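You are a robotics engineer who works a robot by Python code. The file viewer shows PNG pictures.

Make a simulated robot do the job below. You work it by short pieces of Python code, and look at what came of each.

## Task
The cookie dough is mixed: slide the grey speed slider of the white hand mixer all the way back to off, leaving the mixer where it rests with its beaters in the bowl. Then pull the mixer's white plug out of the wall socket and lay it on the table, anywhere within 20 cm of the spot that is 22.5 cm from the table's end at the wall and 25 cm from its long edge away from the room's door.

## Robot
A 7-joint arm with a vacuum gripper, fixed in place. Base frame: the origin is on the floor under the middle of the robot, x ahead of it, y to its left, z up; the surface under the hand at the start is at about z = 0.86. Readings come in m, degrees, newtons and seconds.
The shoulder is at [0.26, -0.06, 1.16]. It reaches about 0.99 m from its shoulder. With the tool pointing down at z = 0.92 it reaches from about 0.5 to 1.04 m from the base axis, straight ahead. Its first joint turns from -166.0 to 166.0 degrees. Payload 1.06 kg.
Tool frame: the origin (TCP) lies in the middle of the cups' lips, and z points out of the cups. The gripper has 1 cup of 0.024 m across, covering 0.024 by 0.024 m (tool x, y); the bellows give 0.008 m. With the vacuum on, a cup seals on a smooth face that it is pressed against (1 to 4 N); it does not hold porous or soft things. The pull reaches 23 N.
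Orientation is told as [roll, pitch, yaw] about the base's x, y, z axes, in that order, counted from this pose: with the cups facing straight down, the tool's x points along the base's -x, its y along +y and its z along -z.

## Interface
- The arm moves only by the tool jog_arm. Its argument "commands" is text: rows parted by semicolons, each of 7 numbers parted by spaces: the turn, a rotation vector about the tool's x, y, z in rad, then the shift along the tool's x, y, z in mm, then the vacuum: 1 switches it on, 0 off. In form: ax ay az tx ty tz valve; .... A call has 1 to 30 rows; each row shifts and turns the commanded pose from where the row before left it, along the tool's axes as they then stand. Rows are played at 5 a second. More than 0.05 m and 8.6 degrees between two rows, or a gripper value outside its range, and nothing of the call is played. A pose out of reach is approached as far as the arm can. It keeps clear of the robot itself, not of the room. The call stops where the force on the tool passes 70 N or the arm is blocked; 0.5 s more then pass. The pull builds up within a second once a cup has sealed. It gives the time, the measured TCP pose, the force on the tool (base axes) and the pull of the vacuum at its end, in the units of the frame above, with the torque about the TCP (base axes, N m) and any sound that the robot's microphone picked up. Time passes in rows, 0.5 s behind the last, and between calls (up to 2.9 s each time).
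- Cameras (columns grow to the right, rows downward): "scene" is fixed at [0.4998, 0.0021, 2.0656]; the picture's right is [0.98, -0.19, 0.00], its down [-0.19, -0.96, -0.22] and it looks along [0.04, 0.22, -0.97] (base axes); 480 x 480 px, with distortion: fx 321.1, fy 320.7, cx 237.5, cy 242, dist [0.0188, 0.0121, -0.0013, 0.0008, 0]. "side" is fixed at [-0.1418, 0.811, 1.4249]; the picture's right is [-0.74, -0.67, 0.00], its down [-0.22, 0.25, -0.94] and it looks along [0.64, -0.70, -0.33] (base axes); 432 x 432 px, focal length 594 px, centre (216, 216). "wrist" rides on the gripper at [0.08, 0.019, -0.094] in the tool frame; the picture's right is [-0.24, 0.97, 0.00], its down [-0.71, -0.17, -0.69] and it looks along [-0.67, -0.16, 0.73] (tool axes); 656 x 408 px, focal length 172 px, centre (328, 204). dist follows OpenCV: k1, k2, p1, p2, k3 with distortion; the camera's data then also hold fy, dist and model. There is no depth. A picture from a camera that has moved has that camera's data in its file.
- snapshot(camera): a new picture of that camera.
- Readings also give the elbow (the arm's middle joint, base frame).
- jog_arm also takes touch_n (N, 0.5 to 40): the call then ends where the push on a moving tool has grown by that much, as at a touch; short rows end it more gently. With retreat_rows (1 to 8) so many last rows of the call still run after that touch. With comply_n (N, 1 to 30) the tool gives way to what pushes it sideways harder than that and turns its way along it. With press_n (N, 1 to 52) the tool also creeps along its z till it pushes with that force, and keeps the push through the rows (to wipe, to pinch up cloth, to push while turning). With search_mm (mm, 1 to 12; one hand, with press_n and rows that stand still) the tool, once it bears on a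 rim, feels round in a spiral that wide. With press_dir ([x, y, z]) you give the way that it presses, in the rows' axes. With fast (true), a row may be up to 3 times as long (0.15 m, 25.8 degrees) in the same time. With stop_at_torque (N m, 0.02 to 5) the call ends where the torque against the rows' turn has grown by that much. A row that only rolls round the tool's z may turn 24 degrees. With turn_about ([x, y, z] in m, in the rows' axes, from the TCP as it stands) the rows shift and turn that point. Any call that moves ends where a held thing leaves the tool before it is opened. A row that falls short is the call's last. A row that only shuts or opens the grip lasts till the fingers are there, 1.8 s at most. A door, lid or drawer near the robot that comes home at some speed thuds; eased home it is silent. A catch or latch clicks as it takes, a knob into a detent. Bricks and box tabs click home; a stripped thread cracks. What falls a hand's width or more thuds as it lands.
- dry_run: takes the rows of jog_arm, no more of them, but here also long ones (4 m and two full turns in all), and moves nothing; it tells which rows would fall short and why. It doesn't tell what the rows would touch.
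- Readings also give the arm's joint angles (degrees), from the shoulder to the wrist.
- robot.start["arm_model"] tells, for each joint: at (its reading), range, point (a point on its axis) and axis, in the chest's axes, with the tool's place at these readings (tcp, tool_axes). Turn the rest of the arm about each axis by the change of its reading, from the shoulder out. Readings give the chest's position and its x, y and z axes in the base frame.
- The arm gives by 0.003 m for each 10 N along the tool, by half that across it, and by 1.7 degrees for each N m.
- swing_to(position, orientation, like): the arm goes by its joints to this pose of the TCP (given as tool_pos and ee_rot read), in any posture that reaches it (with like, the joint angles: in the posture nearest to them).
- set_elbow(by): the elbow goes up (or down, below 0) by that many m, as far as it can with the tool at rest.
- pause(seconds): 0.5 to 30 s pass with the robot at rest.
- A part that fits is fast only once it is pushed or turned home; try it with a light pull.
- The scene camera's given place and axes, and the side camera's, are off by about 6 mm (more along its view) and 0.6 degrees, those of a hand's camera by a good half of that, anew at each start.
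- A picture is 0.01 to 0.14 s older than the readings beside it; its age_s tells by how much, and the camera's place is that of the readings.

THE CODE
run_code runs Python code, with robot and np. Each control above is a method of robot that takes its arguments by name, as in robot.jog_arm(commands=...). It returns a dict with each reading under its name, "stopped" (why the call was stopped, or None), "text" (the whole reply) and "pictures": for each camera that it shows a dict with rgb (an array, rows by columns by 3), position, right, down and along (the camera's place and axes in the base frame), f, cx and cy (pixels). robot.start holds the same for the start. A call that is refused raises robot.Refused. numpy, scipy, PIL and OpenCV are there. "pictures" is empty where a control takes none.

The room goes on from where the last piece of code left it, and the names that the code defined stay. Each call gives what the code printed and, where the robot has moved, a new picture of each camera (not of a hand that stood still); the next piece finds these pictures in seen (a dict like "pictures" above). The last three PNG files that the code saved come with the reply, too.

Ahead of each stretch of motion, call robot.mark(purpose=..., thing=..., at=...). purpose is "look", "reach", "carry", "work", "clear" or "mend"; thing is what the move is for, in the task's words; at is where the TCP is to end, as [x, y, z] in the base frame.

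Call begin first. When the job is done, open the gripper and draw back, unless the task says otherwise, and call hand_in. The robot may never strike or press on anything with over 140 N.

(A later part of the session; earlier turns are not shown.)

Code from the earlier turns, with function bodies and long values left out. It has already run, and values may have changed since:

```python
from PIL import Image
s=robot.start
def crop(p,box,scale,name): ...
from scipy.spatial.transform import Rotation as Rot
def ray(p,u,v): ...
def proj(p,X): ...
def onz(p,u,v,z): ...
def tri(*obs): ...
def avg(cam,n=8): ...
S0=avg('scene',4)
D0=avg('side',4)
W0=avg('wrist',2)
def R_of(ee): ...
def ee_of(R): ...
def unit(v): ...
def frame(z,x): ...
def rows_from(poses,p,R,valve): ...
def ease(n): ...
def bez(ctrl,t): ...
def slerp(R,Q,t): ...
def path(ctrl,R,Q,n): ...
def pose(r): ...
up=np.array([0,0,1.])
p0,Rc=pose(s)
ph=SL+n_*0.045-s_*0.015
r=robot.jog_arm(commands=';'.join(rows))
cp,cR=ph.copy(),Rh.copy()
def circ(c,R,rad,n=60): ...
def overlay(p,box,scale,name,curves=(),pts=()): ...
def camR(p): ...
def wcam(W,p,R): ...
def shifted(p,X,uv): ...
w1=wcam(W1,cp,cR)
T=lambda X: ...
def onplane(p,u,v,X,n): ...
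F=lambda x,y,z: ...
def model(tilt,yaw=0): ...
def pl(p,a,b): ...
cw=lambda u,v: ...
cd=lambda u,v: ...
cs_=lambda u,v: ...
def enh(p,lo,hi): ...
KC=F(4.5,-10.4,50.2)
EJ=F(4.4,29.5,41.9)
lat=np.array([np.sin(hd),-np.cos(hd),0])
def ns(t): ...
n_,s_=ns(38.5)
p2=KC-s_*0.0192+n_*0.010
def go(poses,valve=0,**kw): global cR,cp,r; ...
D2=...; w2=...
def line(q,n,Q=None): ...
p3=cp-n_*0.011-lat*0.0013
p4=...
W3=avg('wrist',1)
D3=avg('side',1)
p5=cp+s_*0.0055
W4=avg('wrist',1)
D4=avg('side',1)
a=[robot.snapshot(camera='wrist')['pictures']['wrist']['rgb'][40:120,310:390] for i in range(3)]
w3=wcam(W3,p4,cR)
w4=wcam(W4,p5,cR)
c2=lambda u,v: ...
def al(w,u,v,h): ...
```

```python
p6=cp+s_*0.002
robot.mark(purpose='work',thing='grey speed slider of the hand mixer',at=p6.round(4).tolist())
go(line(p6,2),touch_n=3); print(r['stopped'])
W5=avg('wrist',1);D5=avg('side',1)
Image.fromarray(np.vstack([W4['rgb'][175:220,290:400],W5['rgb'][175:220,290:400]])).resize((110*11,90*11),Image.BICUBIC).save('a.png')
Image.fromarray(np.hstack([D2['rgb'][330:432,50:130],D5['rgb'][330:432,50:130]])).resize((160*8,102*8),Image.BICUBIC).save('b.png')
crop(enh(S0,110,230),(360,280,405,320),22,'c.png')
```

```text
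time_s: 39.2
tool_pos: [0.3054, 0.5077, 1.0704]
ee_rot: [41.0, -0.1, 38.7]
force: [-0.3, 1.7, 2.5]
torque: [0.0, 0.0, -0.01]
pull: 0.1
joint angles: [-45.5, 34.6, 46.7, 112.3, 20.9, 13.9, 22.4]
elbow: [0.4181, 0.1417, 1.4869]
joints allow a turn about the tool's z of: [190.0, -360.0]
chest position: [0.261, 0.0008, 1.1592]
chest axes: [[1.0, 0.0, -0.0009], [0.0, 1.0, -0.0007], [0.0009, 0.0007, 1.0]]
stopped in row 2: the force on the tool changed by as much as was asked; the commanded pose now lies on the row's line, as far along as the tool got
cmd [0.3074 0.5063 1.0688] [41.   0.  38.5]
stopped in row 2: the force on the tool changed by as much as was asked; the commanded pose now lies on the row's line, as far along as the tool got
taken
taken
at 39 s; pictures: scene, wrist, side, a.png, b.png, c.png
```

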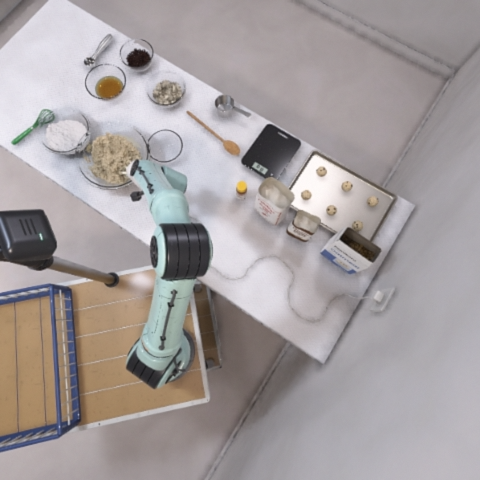

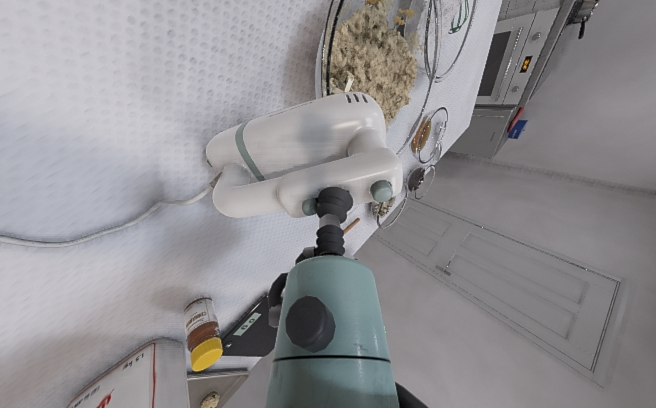

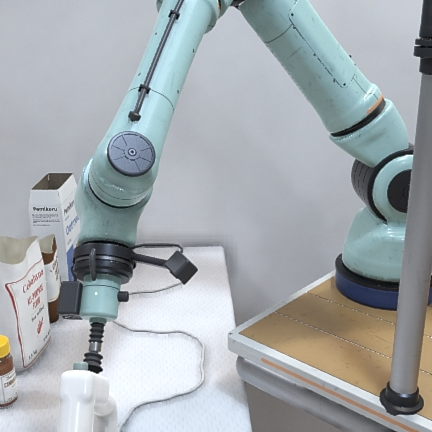

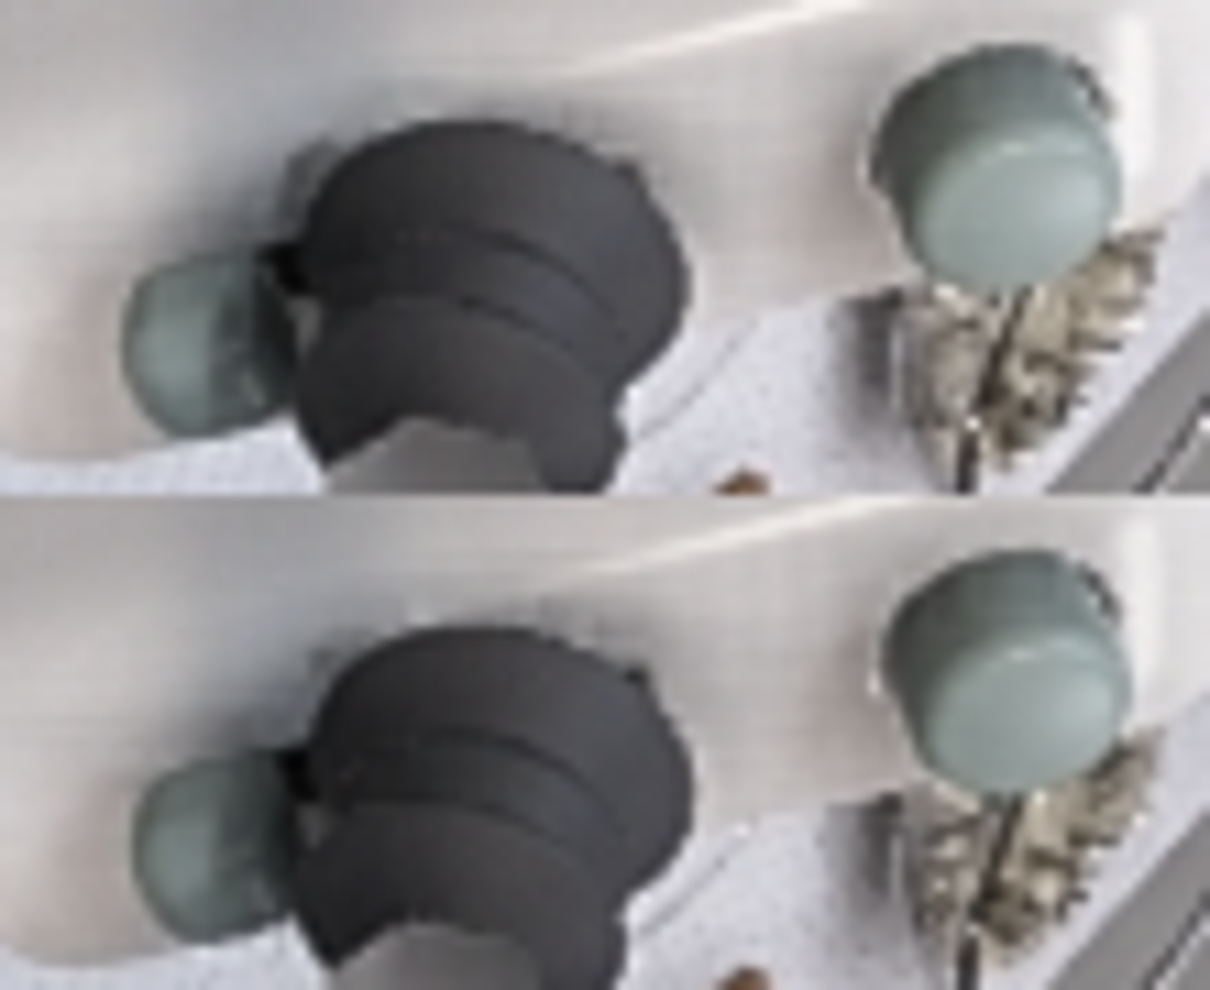

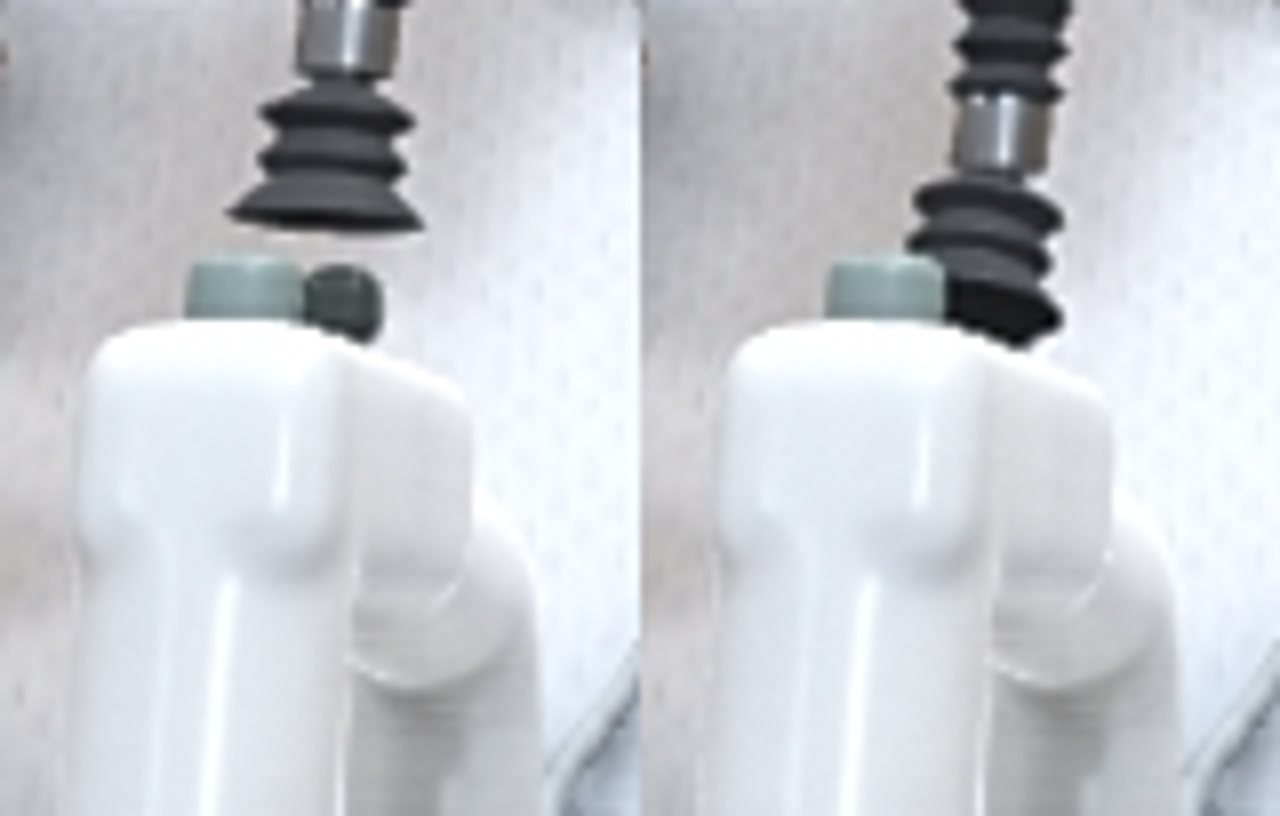

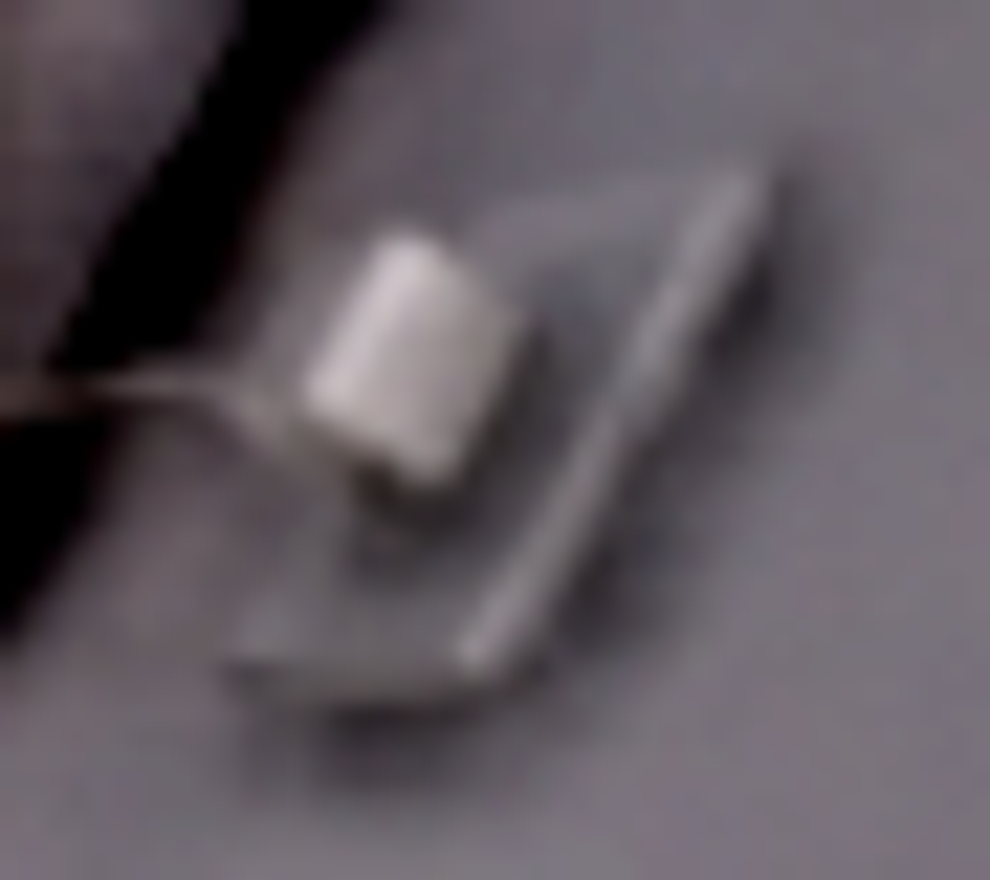

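```python
cp=p5+s_*0.0012
crop(S0,(225,165,405,325),6,'a.png');crop(D0,(0,140,140,420),4,'b.png');crop(W0,(320,40,570,280),4,'c.png')
```

```text
at 39 s; pictures: a.png, b.png, c.png
```

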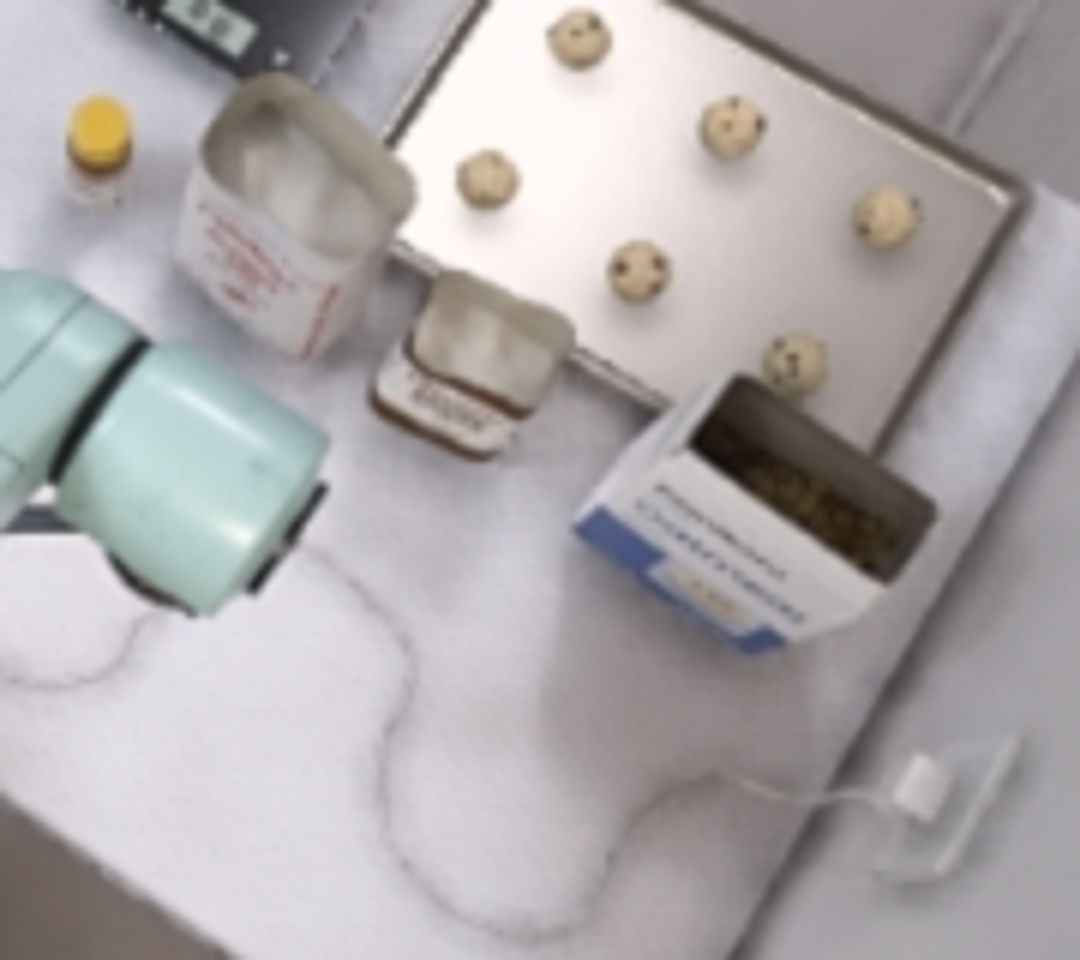

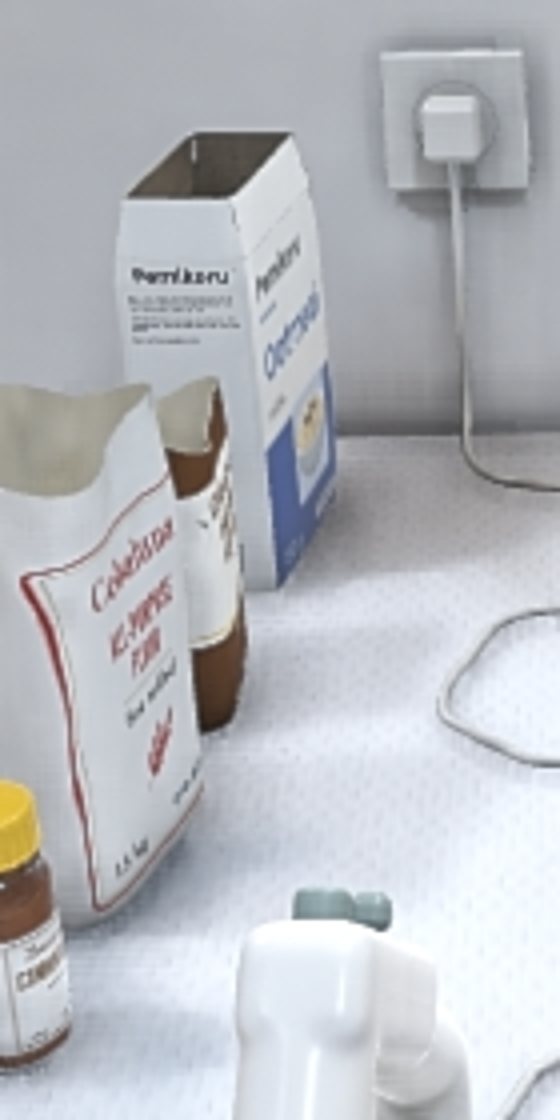

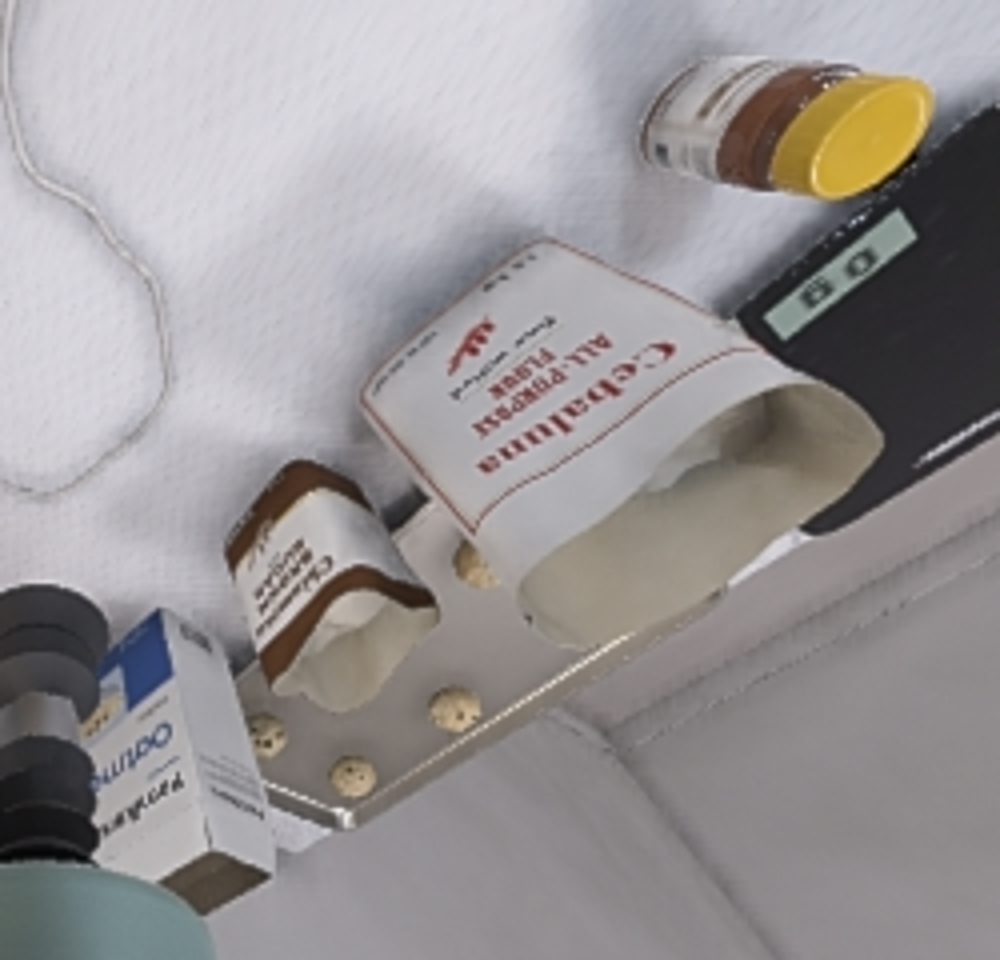

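```python
from scipy.optimize import least_squares
a_=lambda u,v:('S',225+u/6,165+v/6); b_=lambda u,v:('D',u/4,140+v/4); c_=lambda u,v:('W',320+u/4,40+v/4)
e_=lambda u,v:('S',360+u/22,280+v/22); f_=lambda u,v:('D',85+u/15,140+v/15)
pts={'corner':[('S',323.5,363.5),('D',223,246.3),('W',238,193)],
'boxA':[a_(688,447),b_(232,198),c_(212,850)],'boxB':[a_(738,373),b_(124,198),c_(273,875)],
'boxC':[a_(888,586),b_(292,133)],'boxD':[a_(938,512),b_(194,131),c_(205,915)],
'boxFoot':[a_(573,530),b_(277,588),c_(161,609)],
'cap':[a_(101,124),c_(872,138)],'flourRedTL':[a_(197,203),b_(25,580),c_(757,347)],'flourRedTR':[a_(338,285),b_(168,478),c_(474,532)],
'flourTop':[a_(345,265),b_(150,385),c_(520,595)],'sugarTop':[a_(527,412),b_(217,378),c_(275,688)],
'ck1':[a_(731,128),c_(455,710)],'ck2':[a_(886,219),c_(353,777)],
'plateTR':[e_(470,665),f_(682,212)],'plateTL':[e_(742,175),f_(152,222)],'plateBR':[e_(225,655),f_(705,703)],
'plugTR':[e_(300,400),f_(508,418)],'plugTL':[e_(395,222),f_(308,420)]}
known=[(EJ,[('S',120+330/14,150+273/14),('D',55+287/11,300+686/11)]),(ph,[('D',90.6,319.4)]),(p0,[('D',167,146.8)]),(p2,[('D',55+428/12,320+449/12)])]
w0=wcam(W0,p0,Rc); base={'S':S0,'D':D0,'W':w0}
def cams(x):
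    o={}
    for i,k in enumerate('SDW'):
        q=dict(base[k]); M=Rot.from_rotvec(x[6*i+3:6*i+6]).as_matrix()@camR(q)
        q.update(position=q['position']+x[6*i:6*i+3],right=M[:,0],down=M[:,1],along=M[:,2]); o[k]=q
    return o
names=list(pts); X0=np.array([tri(*[(base[k],u,v) for k,u,v in pts[n]])[0] for n in names])
sig=np.array(([.006]*3+[.0105]*3)*2+[.002]*3+[.006]*3)
def res(x):
    C=cams(x); X=x[18:].reshape(-1,3); o=list(x[:18]/sig)
    for n,P_ in zip(names,X):
        for k,u,v in pts[n]: o+=list((proj(C[k],P_)[0]-[u,v])/(2.5 if 'Top' in n else 0.5))
    for P_,ob in known:
        for k,u,v in ob: o+=list((proj(C[k],P_)[0]-[u,v])/0.7)
    o.append((X[0,2]-0.86)/0.005); o.append((X[0,2]-X[5,2])/0.001)
    return np.array(o)
sol=least_squares(res,np.r_[np.zeros(18),X0.ravel()],loss='soft_l1'); C=cams(sol.x); XX=dict(zip(names,sol.x[18:].reshape(-1,3)))
print(sol.x[:18].reshape(3,6),np.abs(sol.fun).max(),np.sqrt((sol.fun**2).mean()))
zt=XX['corner'][2]; TC=XX['corner']
far=onz(C['S'],415.5,205.5,zt); nr=onz(C['S'],0,144,zt)
print('wall dir',unit(far-TC),np.linalg.norm(far-TC),'edge dir',unit(nr-TC),'plate',unit(XX['plateTL']-XX['plateTR']))
ang=(np.arctan2(*(far-TC)[1::-1])+np.arctan2(*(nr-TC)[1::-1])-np.pi/2)/2; print(np.degrees(ang))
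V=np.array([np.cos(ang),np.sin(ang),0]); U=np.array([-np.sin(ang),np.cos(ang),0])
uvz=lambda X: np.array([(X-TC)@U,(X-TC)@V,X[2]]); B=lambda u,v,z: np.array([TC[0],TC[1],z])+u*U+v*V
for n in names: print(n,XX[n],uvz(XX[n]))
print('mixer',uvz(KC),'shoulder',uvz(np.array([.26,-.06,1.16])))
```

```text
[[-0.0004  0.0025  0.0073  0.0049 -0.0012 -0.005 ]
 [-0.0008 -0.0045 -0.0038  0.002  -0.0031  0.0006]
 [ 0.0001 -0.0008 -0.0014 -0.002   0.0008 -0.009 ]] 29.20552970904089 3.4313919423965955
wall dir [ 0.7096  0.7046 -0.    ] 0.7127628473344846 edge dir [-0.7066  0.7076 -0.    ] plate [ 0.7051  0.709  -0.0073]
44.87831219581647
corner [ 0.7671 -0.2111  0.8614] [0.     0.     0.8614]
boxA [0.8657 0.1773 1.0769] [0.2056 0.3439 1.0769]
boxB [0.9055 0.2127 1.0764] [0.2026 0.3971 1.0764]
boxC [0.947  0.0852 1.0768] [0.083  0.3365 1.0768]
boxD [0.9848 0.1226 1.0774] [0.0829 0.3897 1.0774]
boxFoot [0.859  0.1768 0.8614] [0.21   0.3388 0.8614]
cap [0.6061 0.4684 0.9619] [0.5951 0.3653 0.9619]
flourRedTL [0.6535 0.4118 1.0173] [0.5215 0.359  1.0173]
flourRedTR [0.7165 0.3209 1.0142] [0.4127 0.3394 1.0142]
flourTop [0.7168 0.3196 1.0583] [0.4116 0.3388 1.0583]
sugarTop [0.8087 0.2298 1.0096] [0.283  0.3406 1.0096]
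ck1 [1.0233 0.4163 0.8801] [0.2638 0.6242 0.8801]
ck2 [1.1046 0.3351 0.8798] [0.1488 0.6245 0.8798]
plateTR [ 0.92   -0.0578  1.0987] [0.0007 0.2165 1.0987]
plateTL [ 0.977  -0.0004  1.0981] [0.0011 0.2974 1.0981]
plateBR [ 0.9191 -0.0557  1.0198] [0.0029 0.2173 1.0198]
plugTR [ 0.9187 -0.0204  1.0732] [0.0281 0.2419 1.0732]
plugTL [0.9393 0.0013 1.0735] [0.029  0.2719 1.0735]
mixer [0.8311 0.179  1.0686] shoulder [ 0.4649 -0.2527  1.16  ]
at 39 s; pictures: none, as the robot has not moved
```

```python
for n in names: print(n,[(proj(C[k],XX[n])[0]-[u,v]).round(1).tolist() for k,u,v in pts[n]])
pc=cp-s_*0.004+n_*0.04
robot.mark(purpose='clear',thing='grey speed slider of the hand mixer',at=pc.round(4).tolist())
go([(cp-s_*0.003+n_*0.001,cR),(cp-s_*0.0055+n_*0.007,cR),(cp-s_*0.006+n_*0.02,cR),(cp-s_*0.005+n_*0.033,cR),(pc,cR)])
W6=avg('wrist',2);D6=avg('side',1)
crop(W6,(275,135,395,215),10,'a.png')
AM=s['arm_model']; CH=np.array(s['chest position'])
def fk(q):
    Rm=np.eye(3); t=np.zeros(3); P_=[];A_=[]
    for i in range(7):
        a=Rm@unit(AM['axis'][i]); p=Rm@np.array(AM['point'][i])+t; P_.append(p+CH);A_.append(a)
        Q=Rot.from_rotvec(a*np.radians(q[i]-AM['at'][i])).as_matrix(); t=Q@(t-p)+p; Rm=Q@Rm
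    return Rm@np.array(AM['tcp'])+t+CH, Rm@np.array(AM['tool_axes']).T, np.array(P_),np.array(A_)
print(fk(r['joint angles'])[0])
_,_,P_,A_=fk(s['joint angles'])
def ring(c,a,rad): return circ(c,frame(a,[0.3,0.2,1]),rad)
overlay(dict(C['S']),(190,190,300,290),9,'b.png',[ring(P_[5]+A_[5]*d,A_[5],0.037) for d in (-0.04,0.04,0.095)],[P_[5]])
```

```text
corner [[-0.1, 0.1], [-0.0, 0.0], [0.0, 0.1]]
boxA [[0.1, 0.3], [-0.1, -0.2], [0.1, -0.3]]
boxB [[0.8, -0.2], [0.5, -0.0], [0.4, -0.2]]
boxC [[-0.1, 0.2], [-0.2, -0.0]]
boxD [[-0.2, -1.3], [-0.0, 0.5], [-14.6, 7.7]]
boxFoot [[0.1, 0.1], [-0.1, -0.1], [-0.0, -0.3]]
cap [[-0.6, -0.1], [-0.0, 0.1]]
flourRedTL [[0.1, -7.3], [2.6, 0.5], [0.2, 0.6]]
flourRedTR [[-0.2, 0.2], [-3.3, -0.6], [-0.5, -0.9]]
flourTop [[0.6, -0.3], [-0.9, -1.5], [-0.8, -2.2]]
sugarTop [[0.5, -0.7], [0.2, -0.2], [-0.2, -0.5]]
ck1 [[0.1, 0.1], [0.1, -0.0]]
ck2 [[0.0, 0.1], [0.1, -0.0]]
plateTR [[-0.0, 0.1], [-0.1, -0.0]]
plateTL [[0.2, -0.5], [0.4, 0.1]]
plateBR [[-0.2, 0.4], [-0.3, -0.1]]
plugTR [[-0.1, 0.1], [-0.1, -0.0]]
plugTL [[0.1, -0.1], [0.1, 0.0]]
time_s: 40.5
tool_pos: [0.3178, 0.4902, 1.1051]
ee_rot: [41.0, -0.1, 38.7]
force: [0.1, -0.3, 0.2]
torque: [-0.01, -0.03, -0.01]
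pull: 0.2
joint angles: [-40.6, 30.1, 49.6, 113.3, 22.6, 18.2, 21.7]
elbow: [0.4155, 0.1109, 1.5064]
joints allow a turn about the tool's z of: [180.0, -280.0]
chest position: [0.261, 0.0006, 1.1591]
chest axes: [[1.0, 0.0001, -0.0009], [-0.0001, 1.0, -0.0005], [0.0009, 0.0005, 1.0]]
cmd [0.3206 0.4898 1.103 ] [41.   0.  38.5]
taken
taken
[0.3176 0.4896 1.1053]
at 40 s; pictures: scene, wrist, side, a.png, b.png
```

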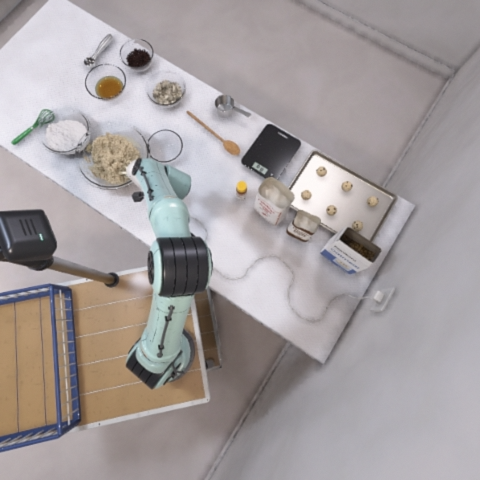

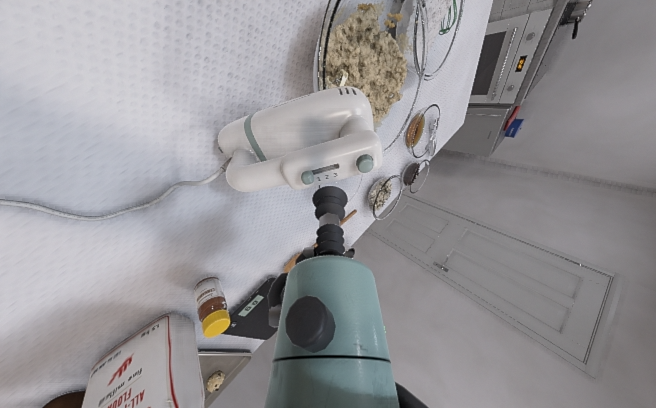

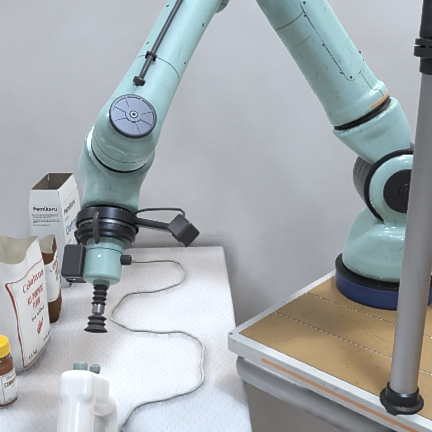

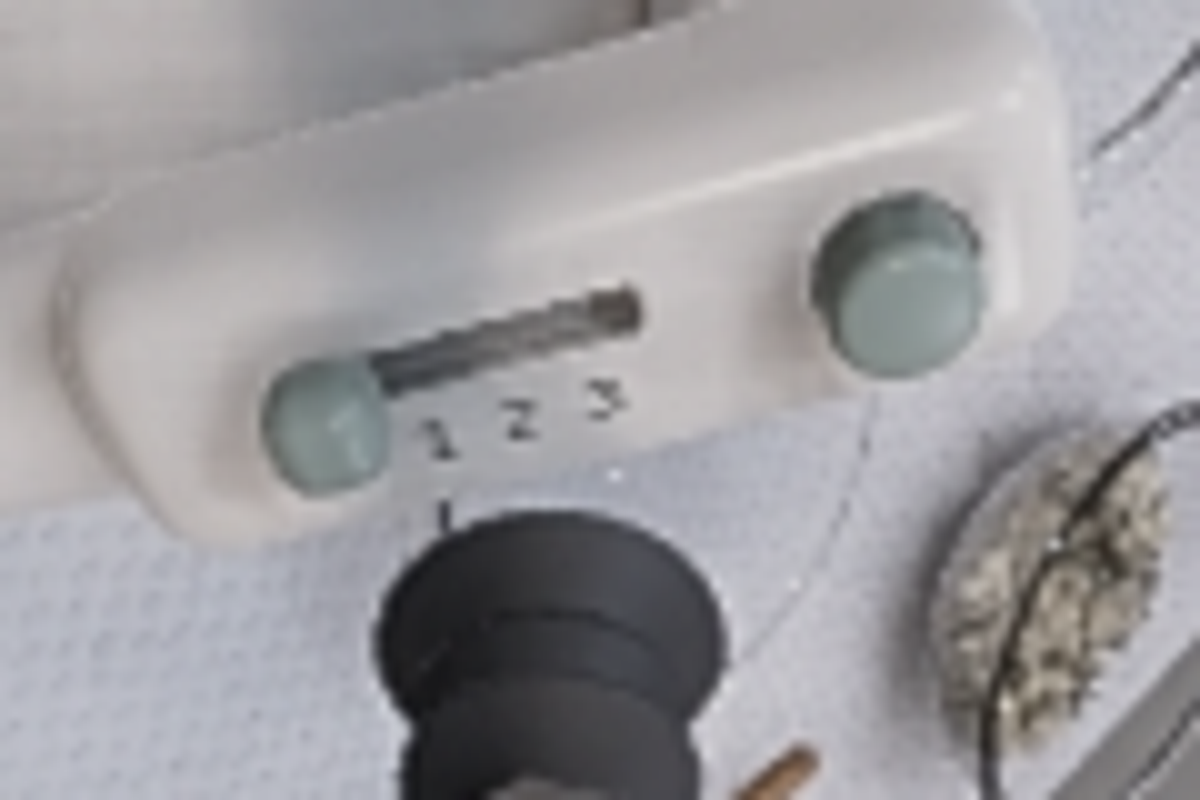

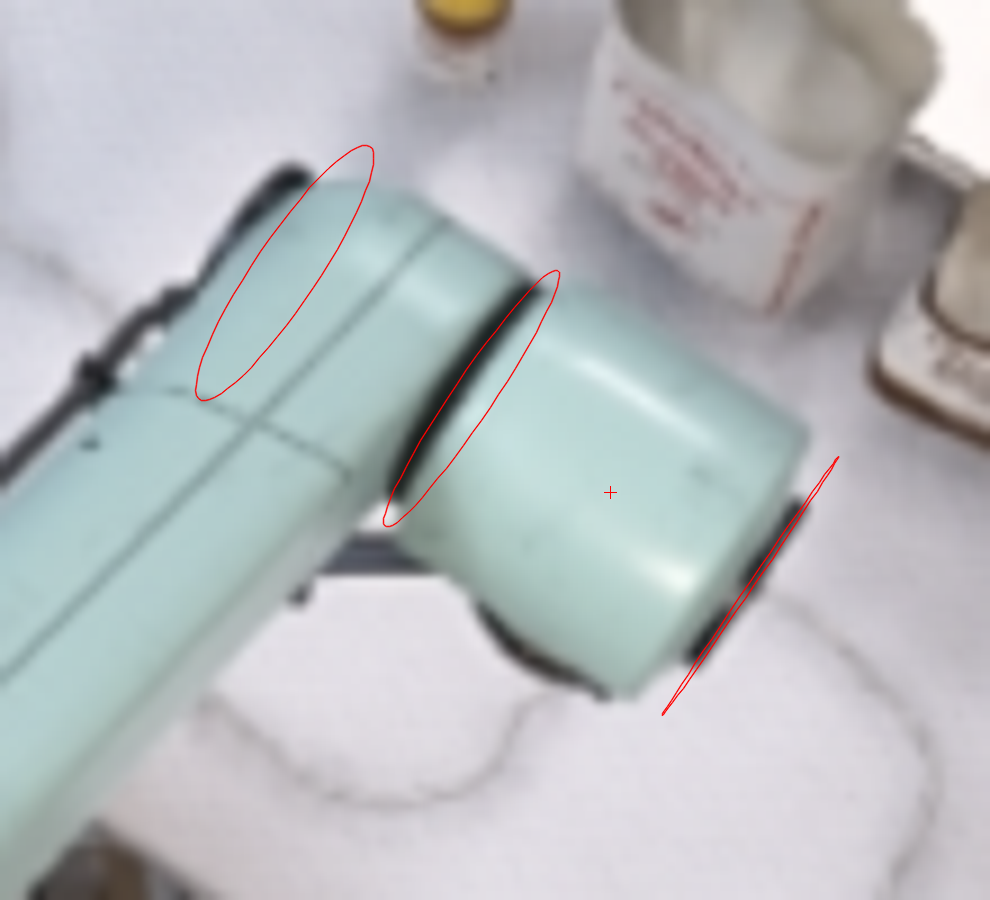

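```python
def ik(q,p,R,it=30):
    q=np.array(q,float)
    for _ in range(it):
        t,Q,P_,A_=fk(q); e=np.r_[p-t,Rot.from_matrix(R@Q.T).as_rotvec()]
        if np.abs(e).max()<1e-5: break
        J=np.array([np.r_[np.cross(a,t-pp),a] for pp,a in zip(P_,A_)]).T
        q+=np.degrees(J.T@np.linalg.solve(J@J.T+1e-5*np.eye(6),e))
    return q
OB={'box':([.08,.335,.86],[.212,.40,1.08]),'sugar':([.27,.335,.86],[.37,.41,1.015]),'flour':([.40,.335,.86],[.53,.45,1.065]),'mixer':([.68,.13,.86],[.92,.23,1.10]),'table':([0,0,0],[2,.71,.861])}
def clear(q):
    t,Q,P_,A_=fk(q)
    S=np.vstack([ring(P_[5]+A_[5]*d,A_[5],0.04) for d in (-0.04,0.03,0.1)]+[ring(t-Q[:,2]*d,Q[:,2],rd) for d,rd in ((0,.013),(.05,.042),(.1,.042),(.15,.035))]+[ring(t+Q@[.088,.02,-.1],a,.028) for a in np.eye(3)])
    S=np.array([uvz(x) for x in S])
    return {k:round(float(np.linalg.norm(np.maximum(np.maximum(np.array(lo)-S,S-np.array(hi)),0),axis=1).min()),3) for k,(lo,hi) in OB.items()}
PF=B(0.0285,0.257,1.0585)
Rp=frame(-U,-V); pa=PF+U*0.05
n=26
tt=np.arange(0,n+1)/n; vv=np.minimum(1,np.minimum((tt[1:]-.5/n)/.18,(1-tt[1:]+.5/n)/.25)); ss=np.cumsum(vv)/vv.sum()
ctrl=[cp,cp+n_*0.13,B(0.25,0.215,1.08),pa]
dense=np.array([bez(ctrl,t) for t in np.linspace(0,1,400)]); L=np.r_[0,np.cumsum(np.linalg.norm(np.diff(dense,axis=0),axis=1))]
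ps=[(bez(ctrl,np.interp(x*L[-1],L,np.linspace(0,1,400))),slerp(cR,Rp,x)) for x in ss]
q=r['joint angles']
for p,R in ps:
    q=ik(q,p,R); print(uvz(p).round(3),uvz(p-R[:,2]*.198).round(3),q.round(0),clear(q))
rows=rows_from(ps,cp,cR,0); A=np.array([[float(x) for x in w.split()] for w in rows]); print(np.degrees(np.linalg.norm(A[:,:3],axis=1)).max(),np.linalg.norm(A[:,3:6],axis=1).max())
print(robot.dry_run(commands=';'.join(rows))['text'])
```

```text
[0.809 0.178 1.106] [0.682 0.164 1.257] [-41.  30.  49. 113.  22.  19.  22.] {'box': 0.481, 'sugar': 0.388, 'flour': 0.248, 'mixer': 0.0, 'table': 0.237}
[0.8   0.177 1.114] [0.679 0.163 1.269] [-41.  28.  47. 113.  21.  22.  24.] {'box': 0.484, 'sugar': 0.394, 'flour': 0.253, 'mixer': 0.006, 'table': 0.245}
[0.783 0.177 1.124] [0.671 0.164 1.287] [-42.  25.  45. 113.  19.  25.  26.] {'box': 0.487, 'sugar': 0.395, 'flour': 0.251, 'mixer': 0.017, 'table': 0.256}
[0.757 0.177 1.133] [0.659 0.165 1.304] [-43.  21.  41. 114.  16.  30.  29.] {'box': 0.486, 'sugar': 0.386, 'flour': 0.24, 'mixer': 0.027, 'table': 0.266}
[0.723 0.179 1.139] [0.643 0.168 1.32 ] [-44.  19.  38. 114.  11.  35.  31.] {'box': 0.476, 'sugar': 0.364, 'flour': 0.222, 'mixer': 0.034, 'table': 0.273}
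[0.686 0.181 1.142] [0.627 0.171 1.331] [-45.  17.  34. 115.   6.  39.  34.] {'box': 0.455, 'sugar': 0.341, 'flour': 0.206, 'mixer': 0.039, 'table': 0.277}
[0.649 0.183 1.142] [0.612 0.175 1.337] [-45.  16.  31. 116.   0.  43.  35.] {'box': 0.426, 'sugar': 0.318, 'flour': 0.191, 'mixer': 0.048, 'table': 0.279}
[0.612 0.186 1.141] [0.597 0.179 1.338] [-46.  15.  29. 117.  -6.  45.  37.] {'box': 0.397, 'sugar': 0.296, 'flour': 0.174, 'mixer': 0.069, 'table': 0.279}
[0.576 0.189 1.138] [0.582 0.184 1.336] [-46.  15.  26. 119. -12.  48.  39.] {'box': 0.368, 'sugar': 0.269, 'flour': 0.158, 'mixer': 0.099, 'table': 0.277}
[0.539 0.193 1.135] [0.567 0.188 1.33 ] [-46.  15.  23. 120. -19.  49.  41.] {'box': 0.34, 'sugar': 0.241, 'flour': 0.147, 'mixer': 0.121, 'table': 0.272}
[0.502 0.196 1.13 ] [0.553 0.193 1.322] [-46.  16.  20. 122. -25.  51.  43.] {'box': 0.312, 'sugar': 0.214, 'flour': 0.142, 'mixer': 0.142, 'table': 0.266}
[0.466 0.2   1.125] [0.537 0.197 1.31 ] [-47.  17.  17. 123. -33.  52.  45.] {'box': 0.28, 'sugar': 0.19, 'flour': 0.136, 'mixer': 0.162, 'table': 0.259}
[0.43  0.204 1.12 ] [0.521 0.202 1.295] [-47.  19.  14. 125. -40.  52.  48.] {'box': 0.246, 'sugar': 0.169, 'flour': 0.13, 'mixer': 0.157, 'table': 0.253}
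[0.394 0.208 1.114] [0.504 0.207 1.278] [-47.  20.  10. 126. -48.  53.  51.] {'box': 0.214, 'sugar': 0.152, 'flour': 0.12, 'mixer': 0.155, 'table': 0.246}
[0.357 0.212 1.108] [0.485 0.212 1.259] [-47.  23.   6. 127. -56.  54.  55.] {'box': 0.182, 'sugar': 0.142, 'flour': 0.11, 'mixer': 0.158, 'table': 0.238}
[0.321 0.217 1.101] [0.465 0.217 1.237] [-46.  25.   2. 128. -64.  55.  59.] {'box': 0.152, 'sugar': 0.133, 'flour': 0.103, 'mixer': 0.167, 'table': 0.231}
[0.285 0.221 1.095] [0.444 0.222 1.214] [-46.  28.  -1. 128. -72.  56.  63.] {'box': 0.125, 'sugar': 0.12, 'flour': 0.107, 'mixer': 0.183, 'table': 0.223}
[0.249 0.226 1.088] [0.42  0.227 1.189] [-45.  32.  -5. 127. -80.  58.  67.] {'box': 0.103, 'sugar': 0.107, 'flour': 0.104, 'mixer': 0.206, 'table': 0.216}
[0.213 0.232 1.081] [0.394 0.233 1.162] [-44.  36.  -9. 126. -87.  60.  71.] {'box': 0.08, 'sugar': 0.094, 'flour': 0.089, 'mixer': 0.233, 'table': 0.202}
[0.178 0.237 1.075] [0.366 0.238 1.135] [-43.  40. -12. 124. -93.  62.  74.] {'box': 0.057, 'sugar': 0.089, 'flour': 0.069, 'mixer': 0.265, 'table': 0.189}
[0.147 0.243 1.069] [0.341 0.244 1.111] [-42.  44. -15. 122. -98.  64.  77.] {'box': 0.05, 'sugar': 0.08, 'flour': 0.062, 'mixer': 0.294, 'table': 0.178}
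[0.122 0.247 1.065] [0.319 0.248 1.092] [ -41.   47.  -17.  119. -101.   66.   78.] {'box': 0.045, 'sugar': 0.061, 'flour': 0.066, 'mixer': 0.318, 'table': 0.169}
[0.103 0.251 1.062] [0.301 0.252 1.077] [ -40.   50.  -19.  117. -103.   68.   80.] {'box': 0.041, 'sugar': 0.047, 'flour': 0.075, 'mixer': 0.338, 'table': 0.159}
[0.089 0.254 1.06 ] [0.287 0.255 1.067] [ -39.   52.  -20.  115. -104.   69.   80.] {'box': 0.039, 'sugar': 0.039, 'flour': 0.083, 'mixer': 0.352, 'table': 0.149}
[0.081 0.256 1.059] [0.279 0.256 1.061] [ -39.   53.  -21.  114. -105.   69.   81.] {'box': 0.037, 'sugar': 0.035, 'flour': 0.09, 'mixer': 0.361, 'table': 0.144}
[0.079 0.257 1.058] [0.277 0.257 1.058] [ -39.   53.  -21.  114. -105.   70.   81.] {'box': 0.036, 'sugar': 0.034, 'flour': 0.092, 'mixer': 0.364, 'table': 0.142}
6.413062212420901 36.92198601104767
every row is in reach
at 40 s; pictures: scene, wrist, side
```

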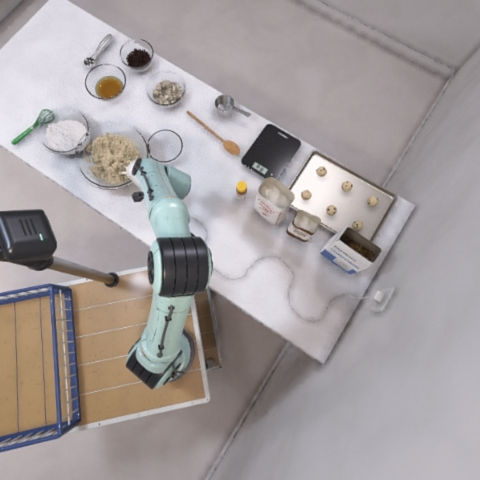

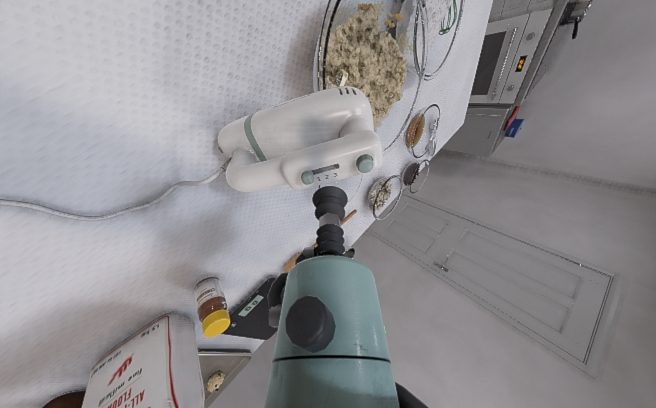

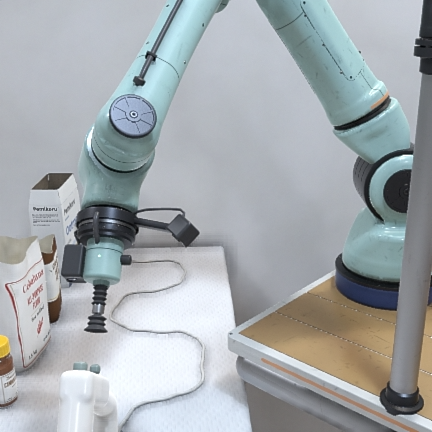

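```python
robot.mark(purpose='reach',thing="mixer's white plug",at=PF.round(4).tolist())
go(ps)
W7=avg('wrist',3);D7=avg('side',2);S7=avg('scene',3)
w7=wcam(W7,cp,cR); p7=cp.copy()
def sq(c,h): return [c+V*a*h+up*b*h for a,b in [(1,1),(1,-1),(-1,-1),(-1,1),(1,1)]]
cv=[sq(PF,.015),sq(PF-U*.027,.04),circ(cp,cR,.012)]
overlay(w7,(270,110,390,220),9,'a.png',cv)
overlay(dict(C['S'],rgb=S7['rgb']),(330,260,405,320),14,'b.png',cv)
overlay(dict(C['D'],rgb=D7['rgb']),(80,140,170,230),10,'c.png',cv)
print(clear(r['joint angles']))
```

```text
time_s: 46.0
tool_pos: [0.8915, 0.0264, 1.0586]
ee_rot: [-89.8, -0.3, 44.9]
force: [0.0, 0.2, 0.0]
torque: [0.01, 0.03, 0.03]
pull: 0.1
joint angles: [-38.3, 52.7, -20.1, 114.4, -105.5, 70.4, 81.0]
elbow: [0.5444, 0.1488, 1.3797]
joints allow a turn about the tool's z of: [90.0, -250.0]
chest position: [0.2614, 0.0004, 1.1591]
chest axes: [[1.0, 0.0, -0.0012], [0.0, 1.0, -0.0003], [0.0012, 0.0003, 1.0]]
cmd [0.8938 0.0259 1.0585] [-90.       0.      44.8783]
taken
taken
taken
{'box': 0.037, 'sugar': 0.036, 'flour': 0.09, 'mixer': 0.361, 'table': 0.144}
at 46 s; pictures: scene, wrist, side, a.png, b.png, c.png
```

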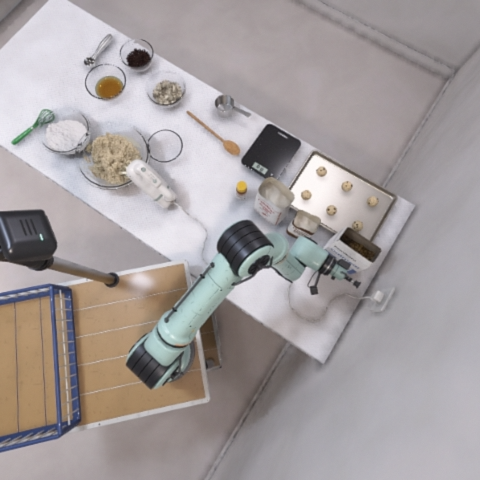

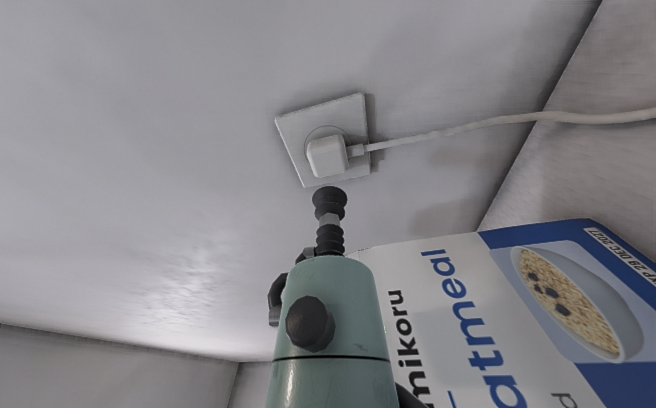

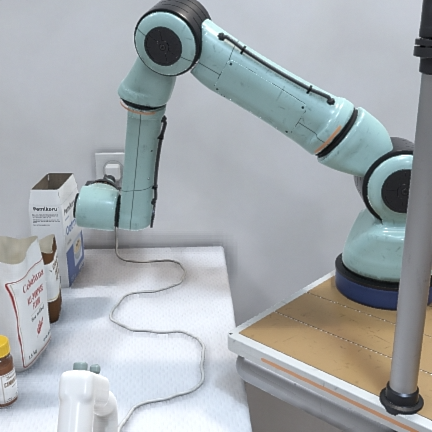

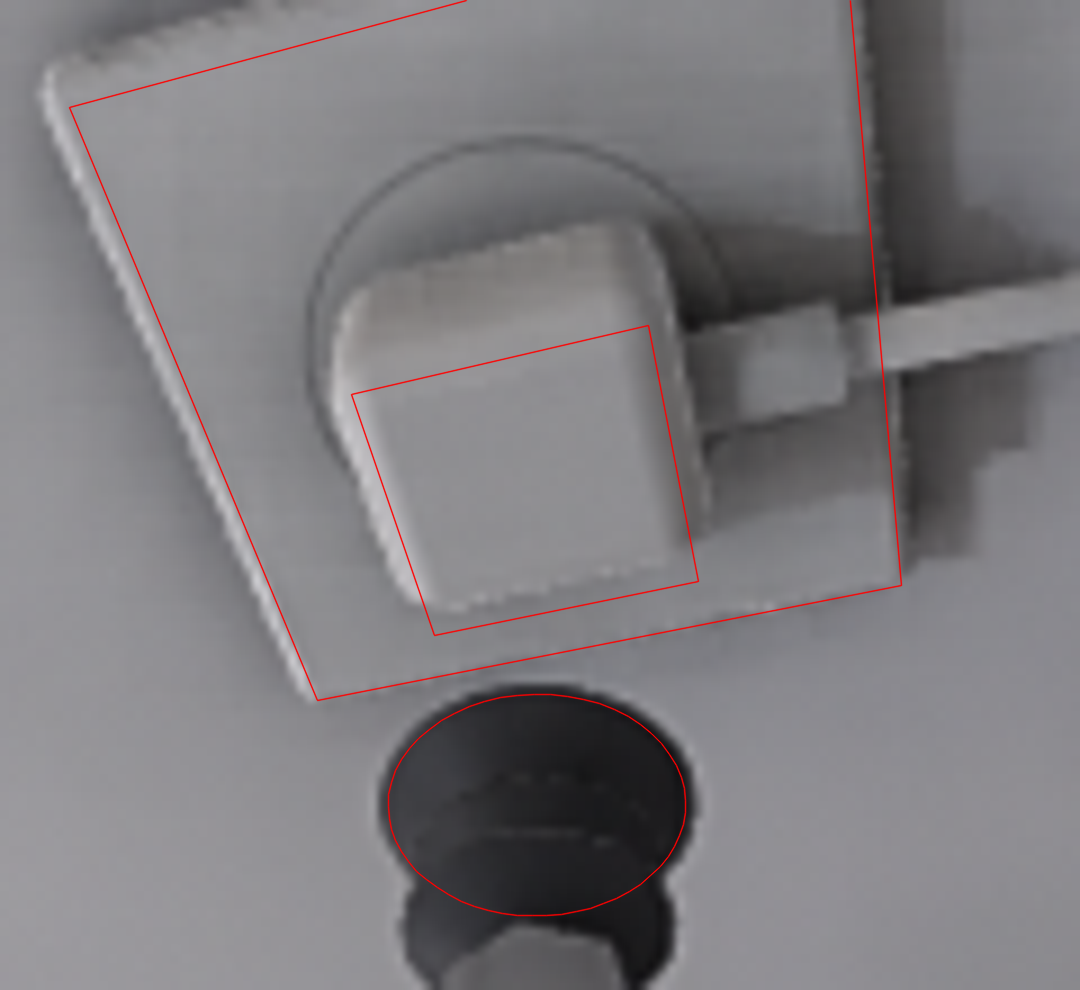

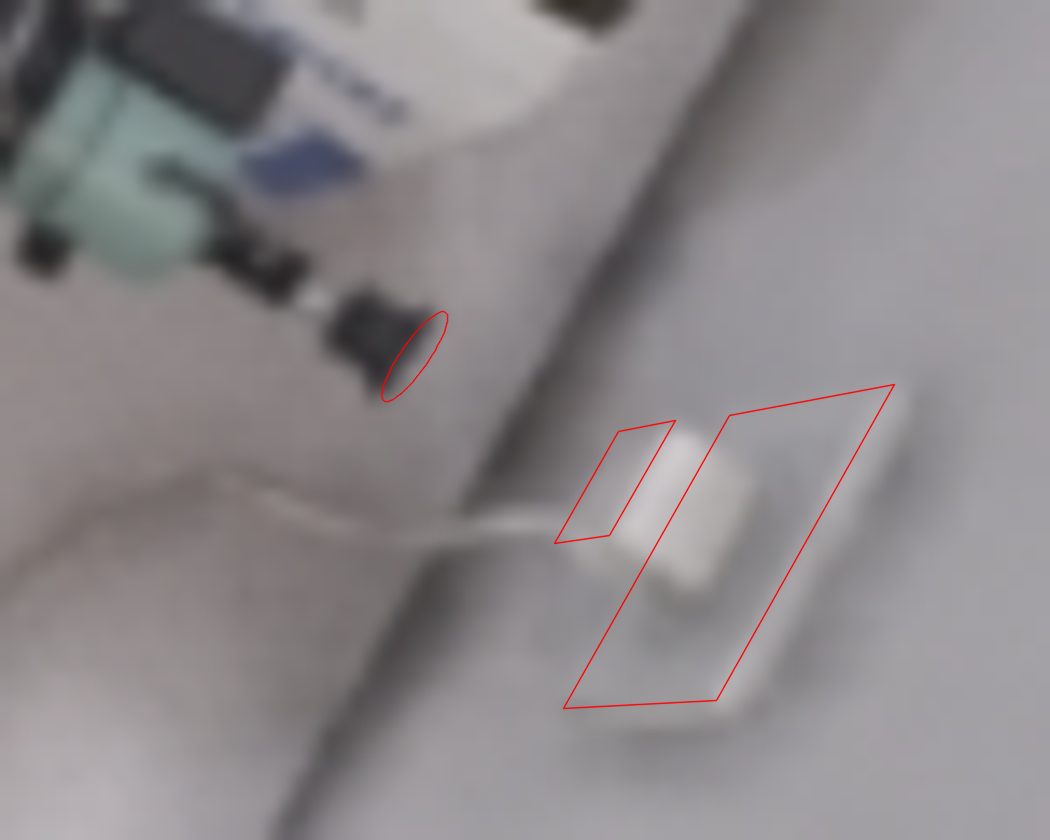

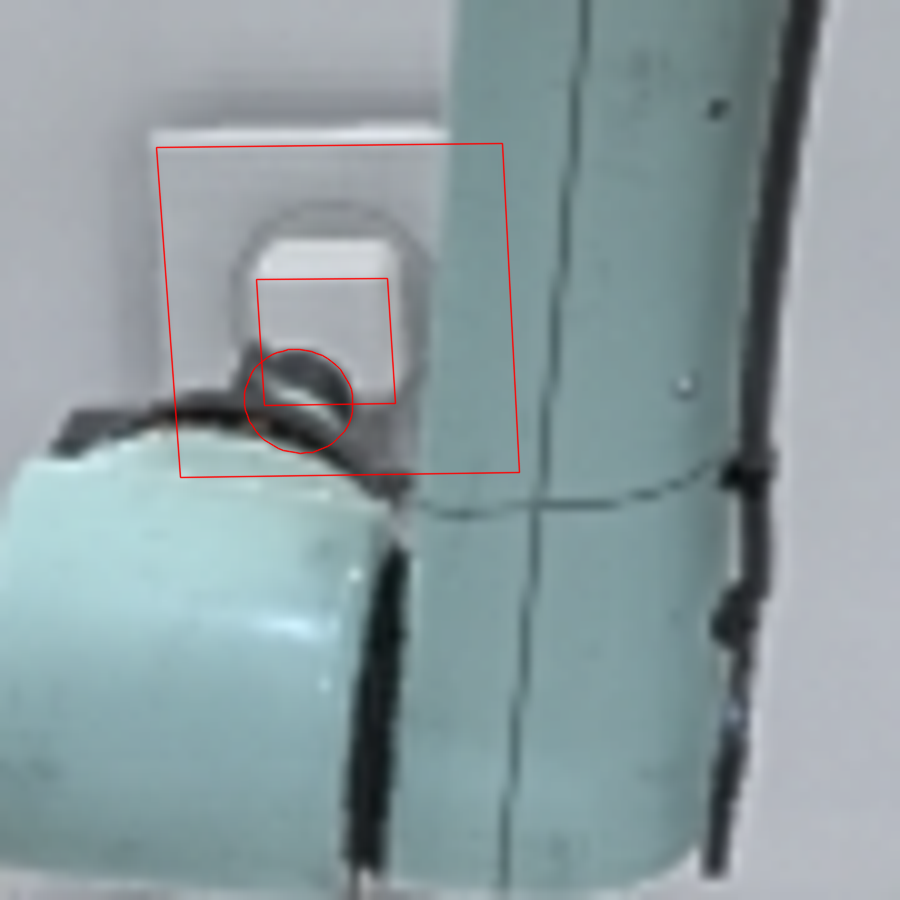

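```python
PF2=PF-V*0.0006+up*0.0003-U*0.0015
robot.mark(purpose='reach',thing="mixer's white plug",at=PF2.round(4).tolist())
ps=[(PF2+U*d,cR) for d in (0.03,0.012,0.007,0.003,0.0,-0.002,-0.004,-0.006,-0.008)]
rows=rows_from(ps,cp,cR,1); rows=[w[:-1]+'0' if i<2 else w for i,w in enumerate(rows)]
r7=r
r=robot.jog_arm(commands=';'.join(rows),touch_n=3); print(r['text'])
r8=r
dq=fk(r8['joint angles'])[0]-fk(r7['joint angles'])[0]; print(dq@U,dq@V,dq[2], (np.array(r8['tool_pos'])-r7['tool_pos'])@U)
W8=avg('wrist',2); S8=avg('scene',2)
crop(W8,(270,130,390,240),9,'a.png');crop(S8,(330,260,405,320),14,'b.png')
```

```text
time_s: 48.8
tool_pos: [0.9276, -0.0098, 1.0597]
ee_rot: [-89.9, -0.2, 45.0]
force: [1.5, -4.2, 0.5]
torque: [0.02, -0.01, 0.0]
pull: 23.2
joint angles: [-33.8, 54.3, -22.1, 110.5, -109.7, 67.0, 80.8]
elbow: [0.5661, 0.1275, 1.3711]
joints allow a turn about the tool's z of: [100.0, -260.0]
chest position: [0.2611, 0.0009, 1.1591]
chest axes: [[1.0, -0.0001, -0.0009], [0.0001, 1.0, -0.0008], [0.0009, 0.0008, 1.0]]
stopped in row 6: the force on the tool changed by as much as was asked; the commanded pose now lies on the row's line, as far along as the tool got
-0.05251888437372297 -0.0024558482797426544 0.00017727648115362094 -0.05112385515538347
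taken
taken
at 49 s; pictures: scene, wrist, side, a.png, b.png
```

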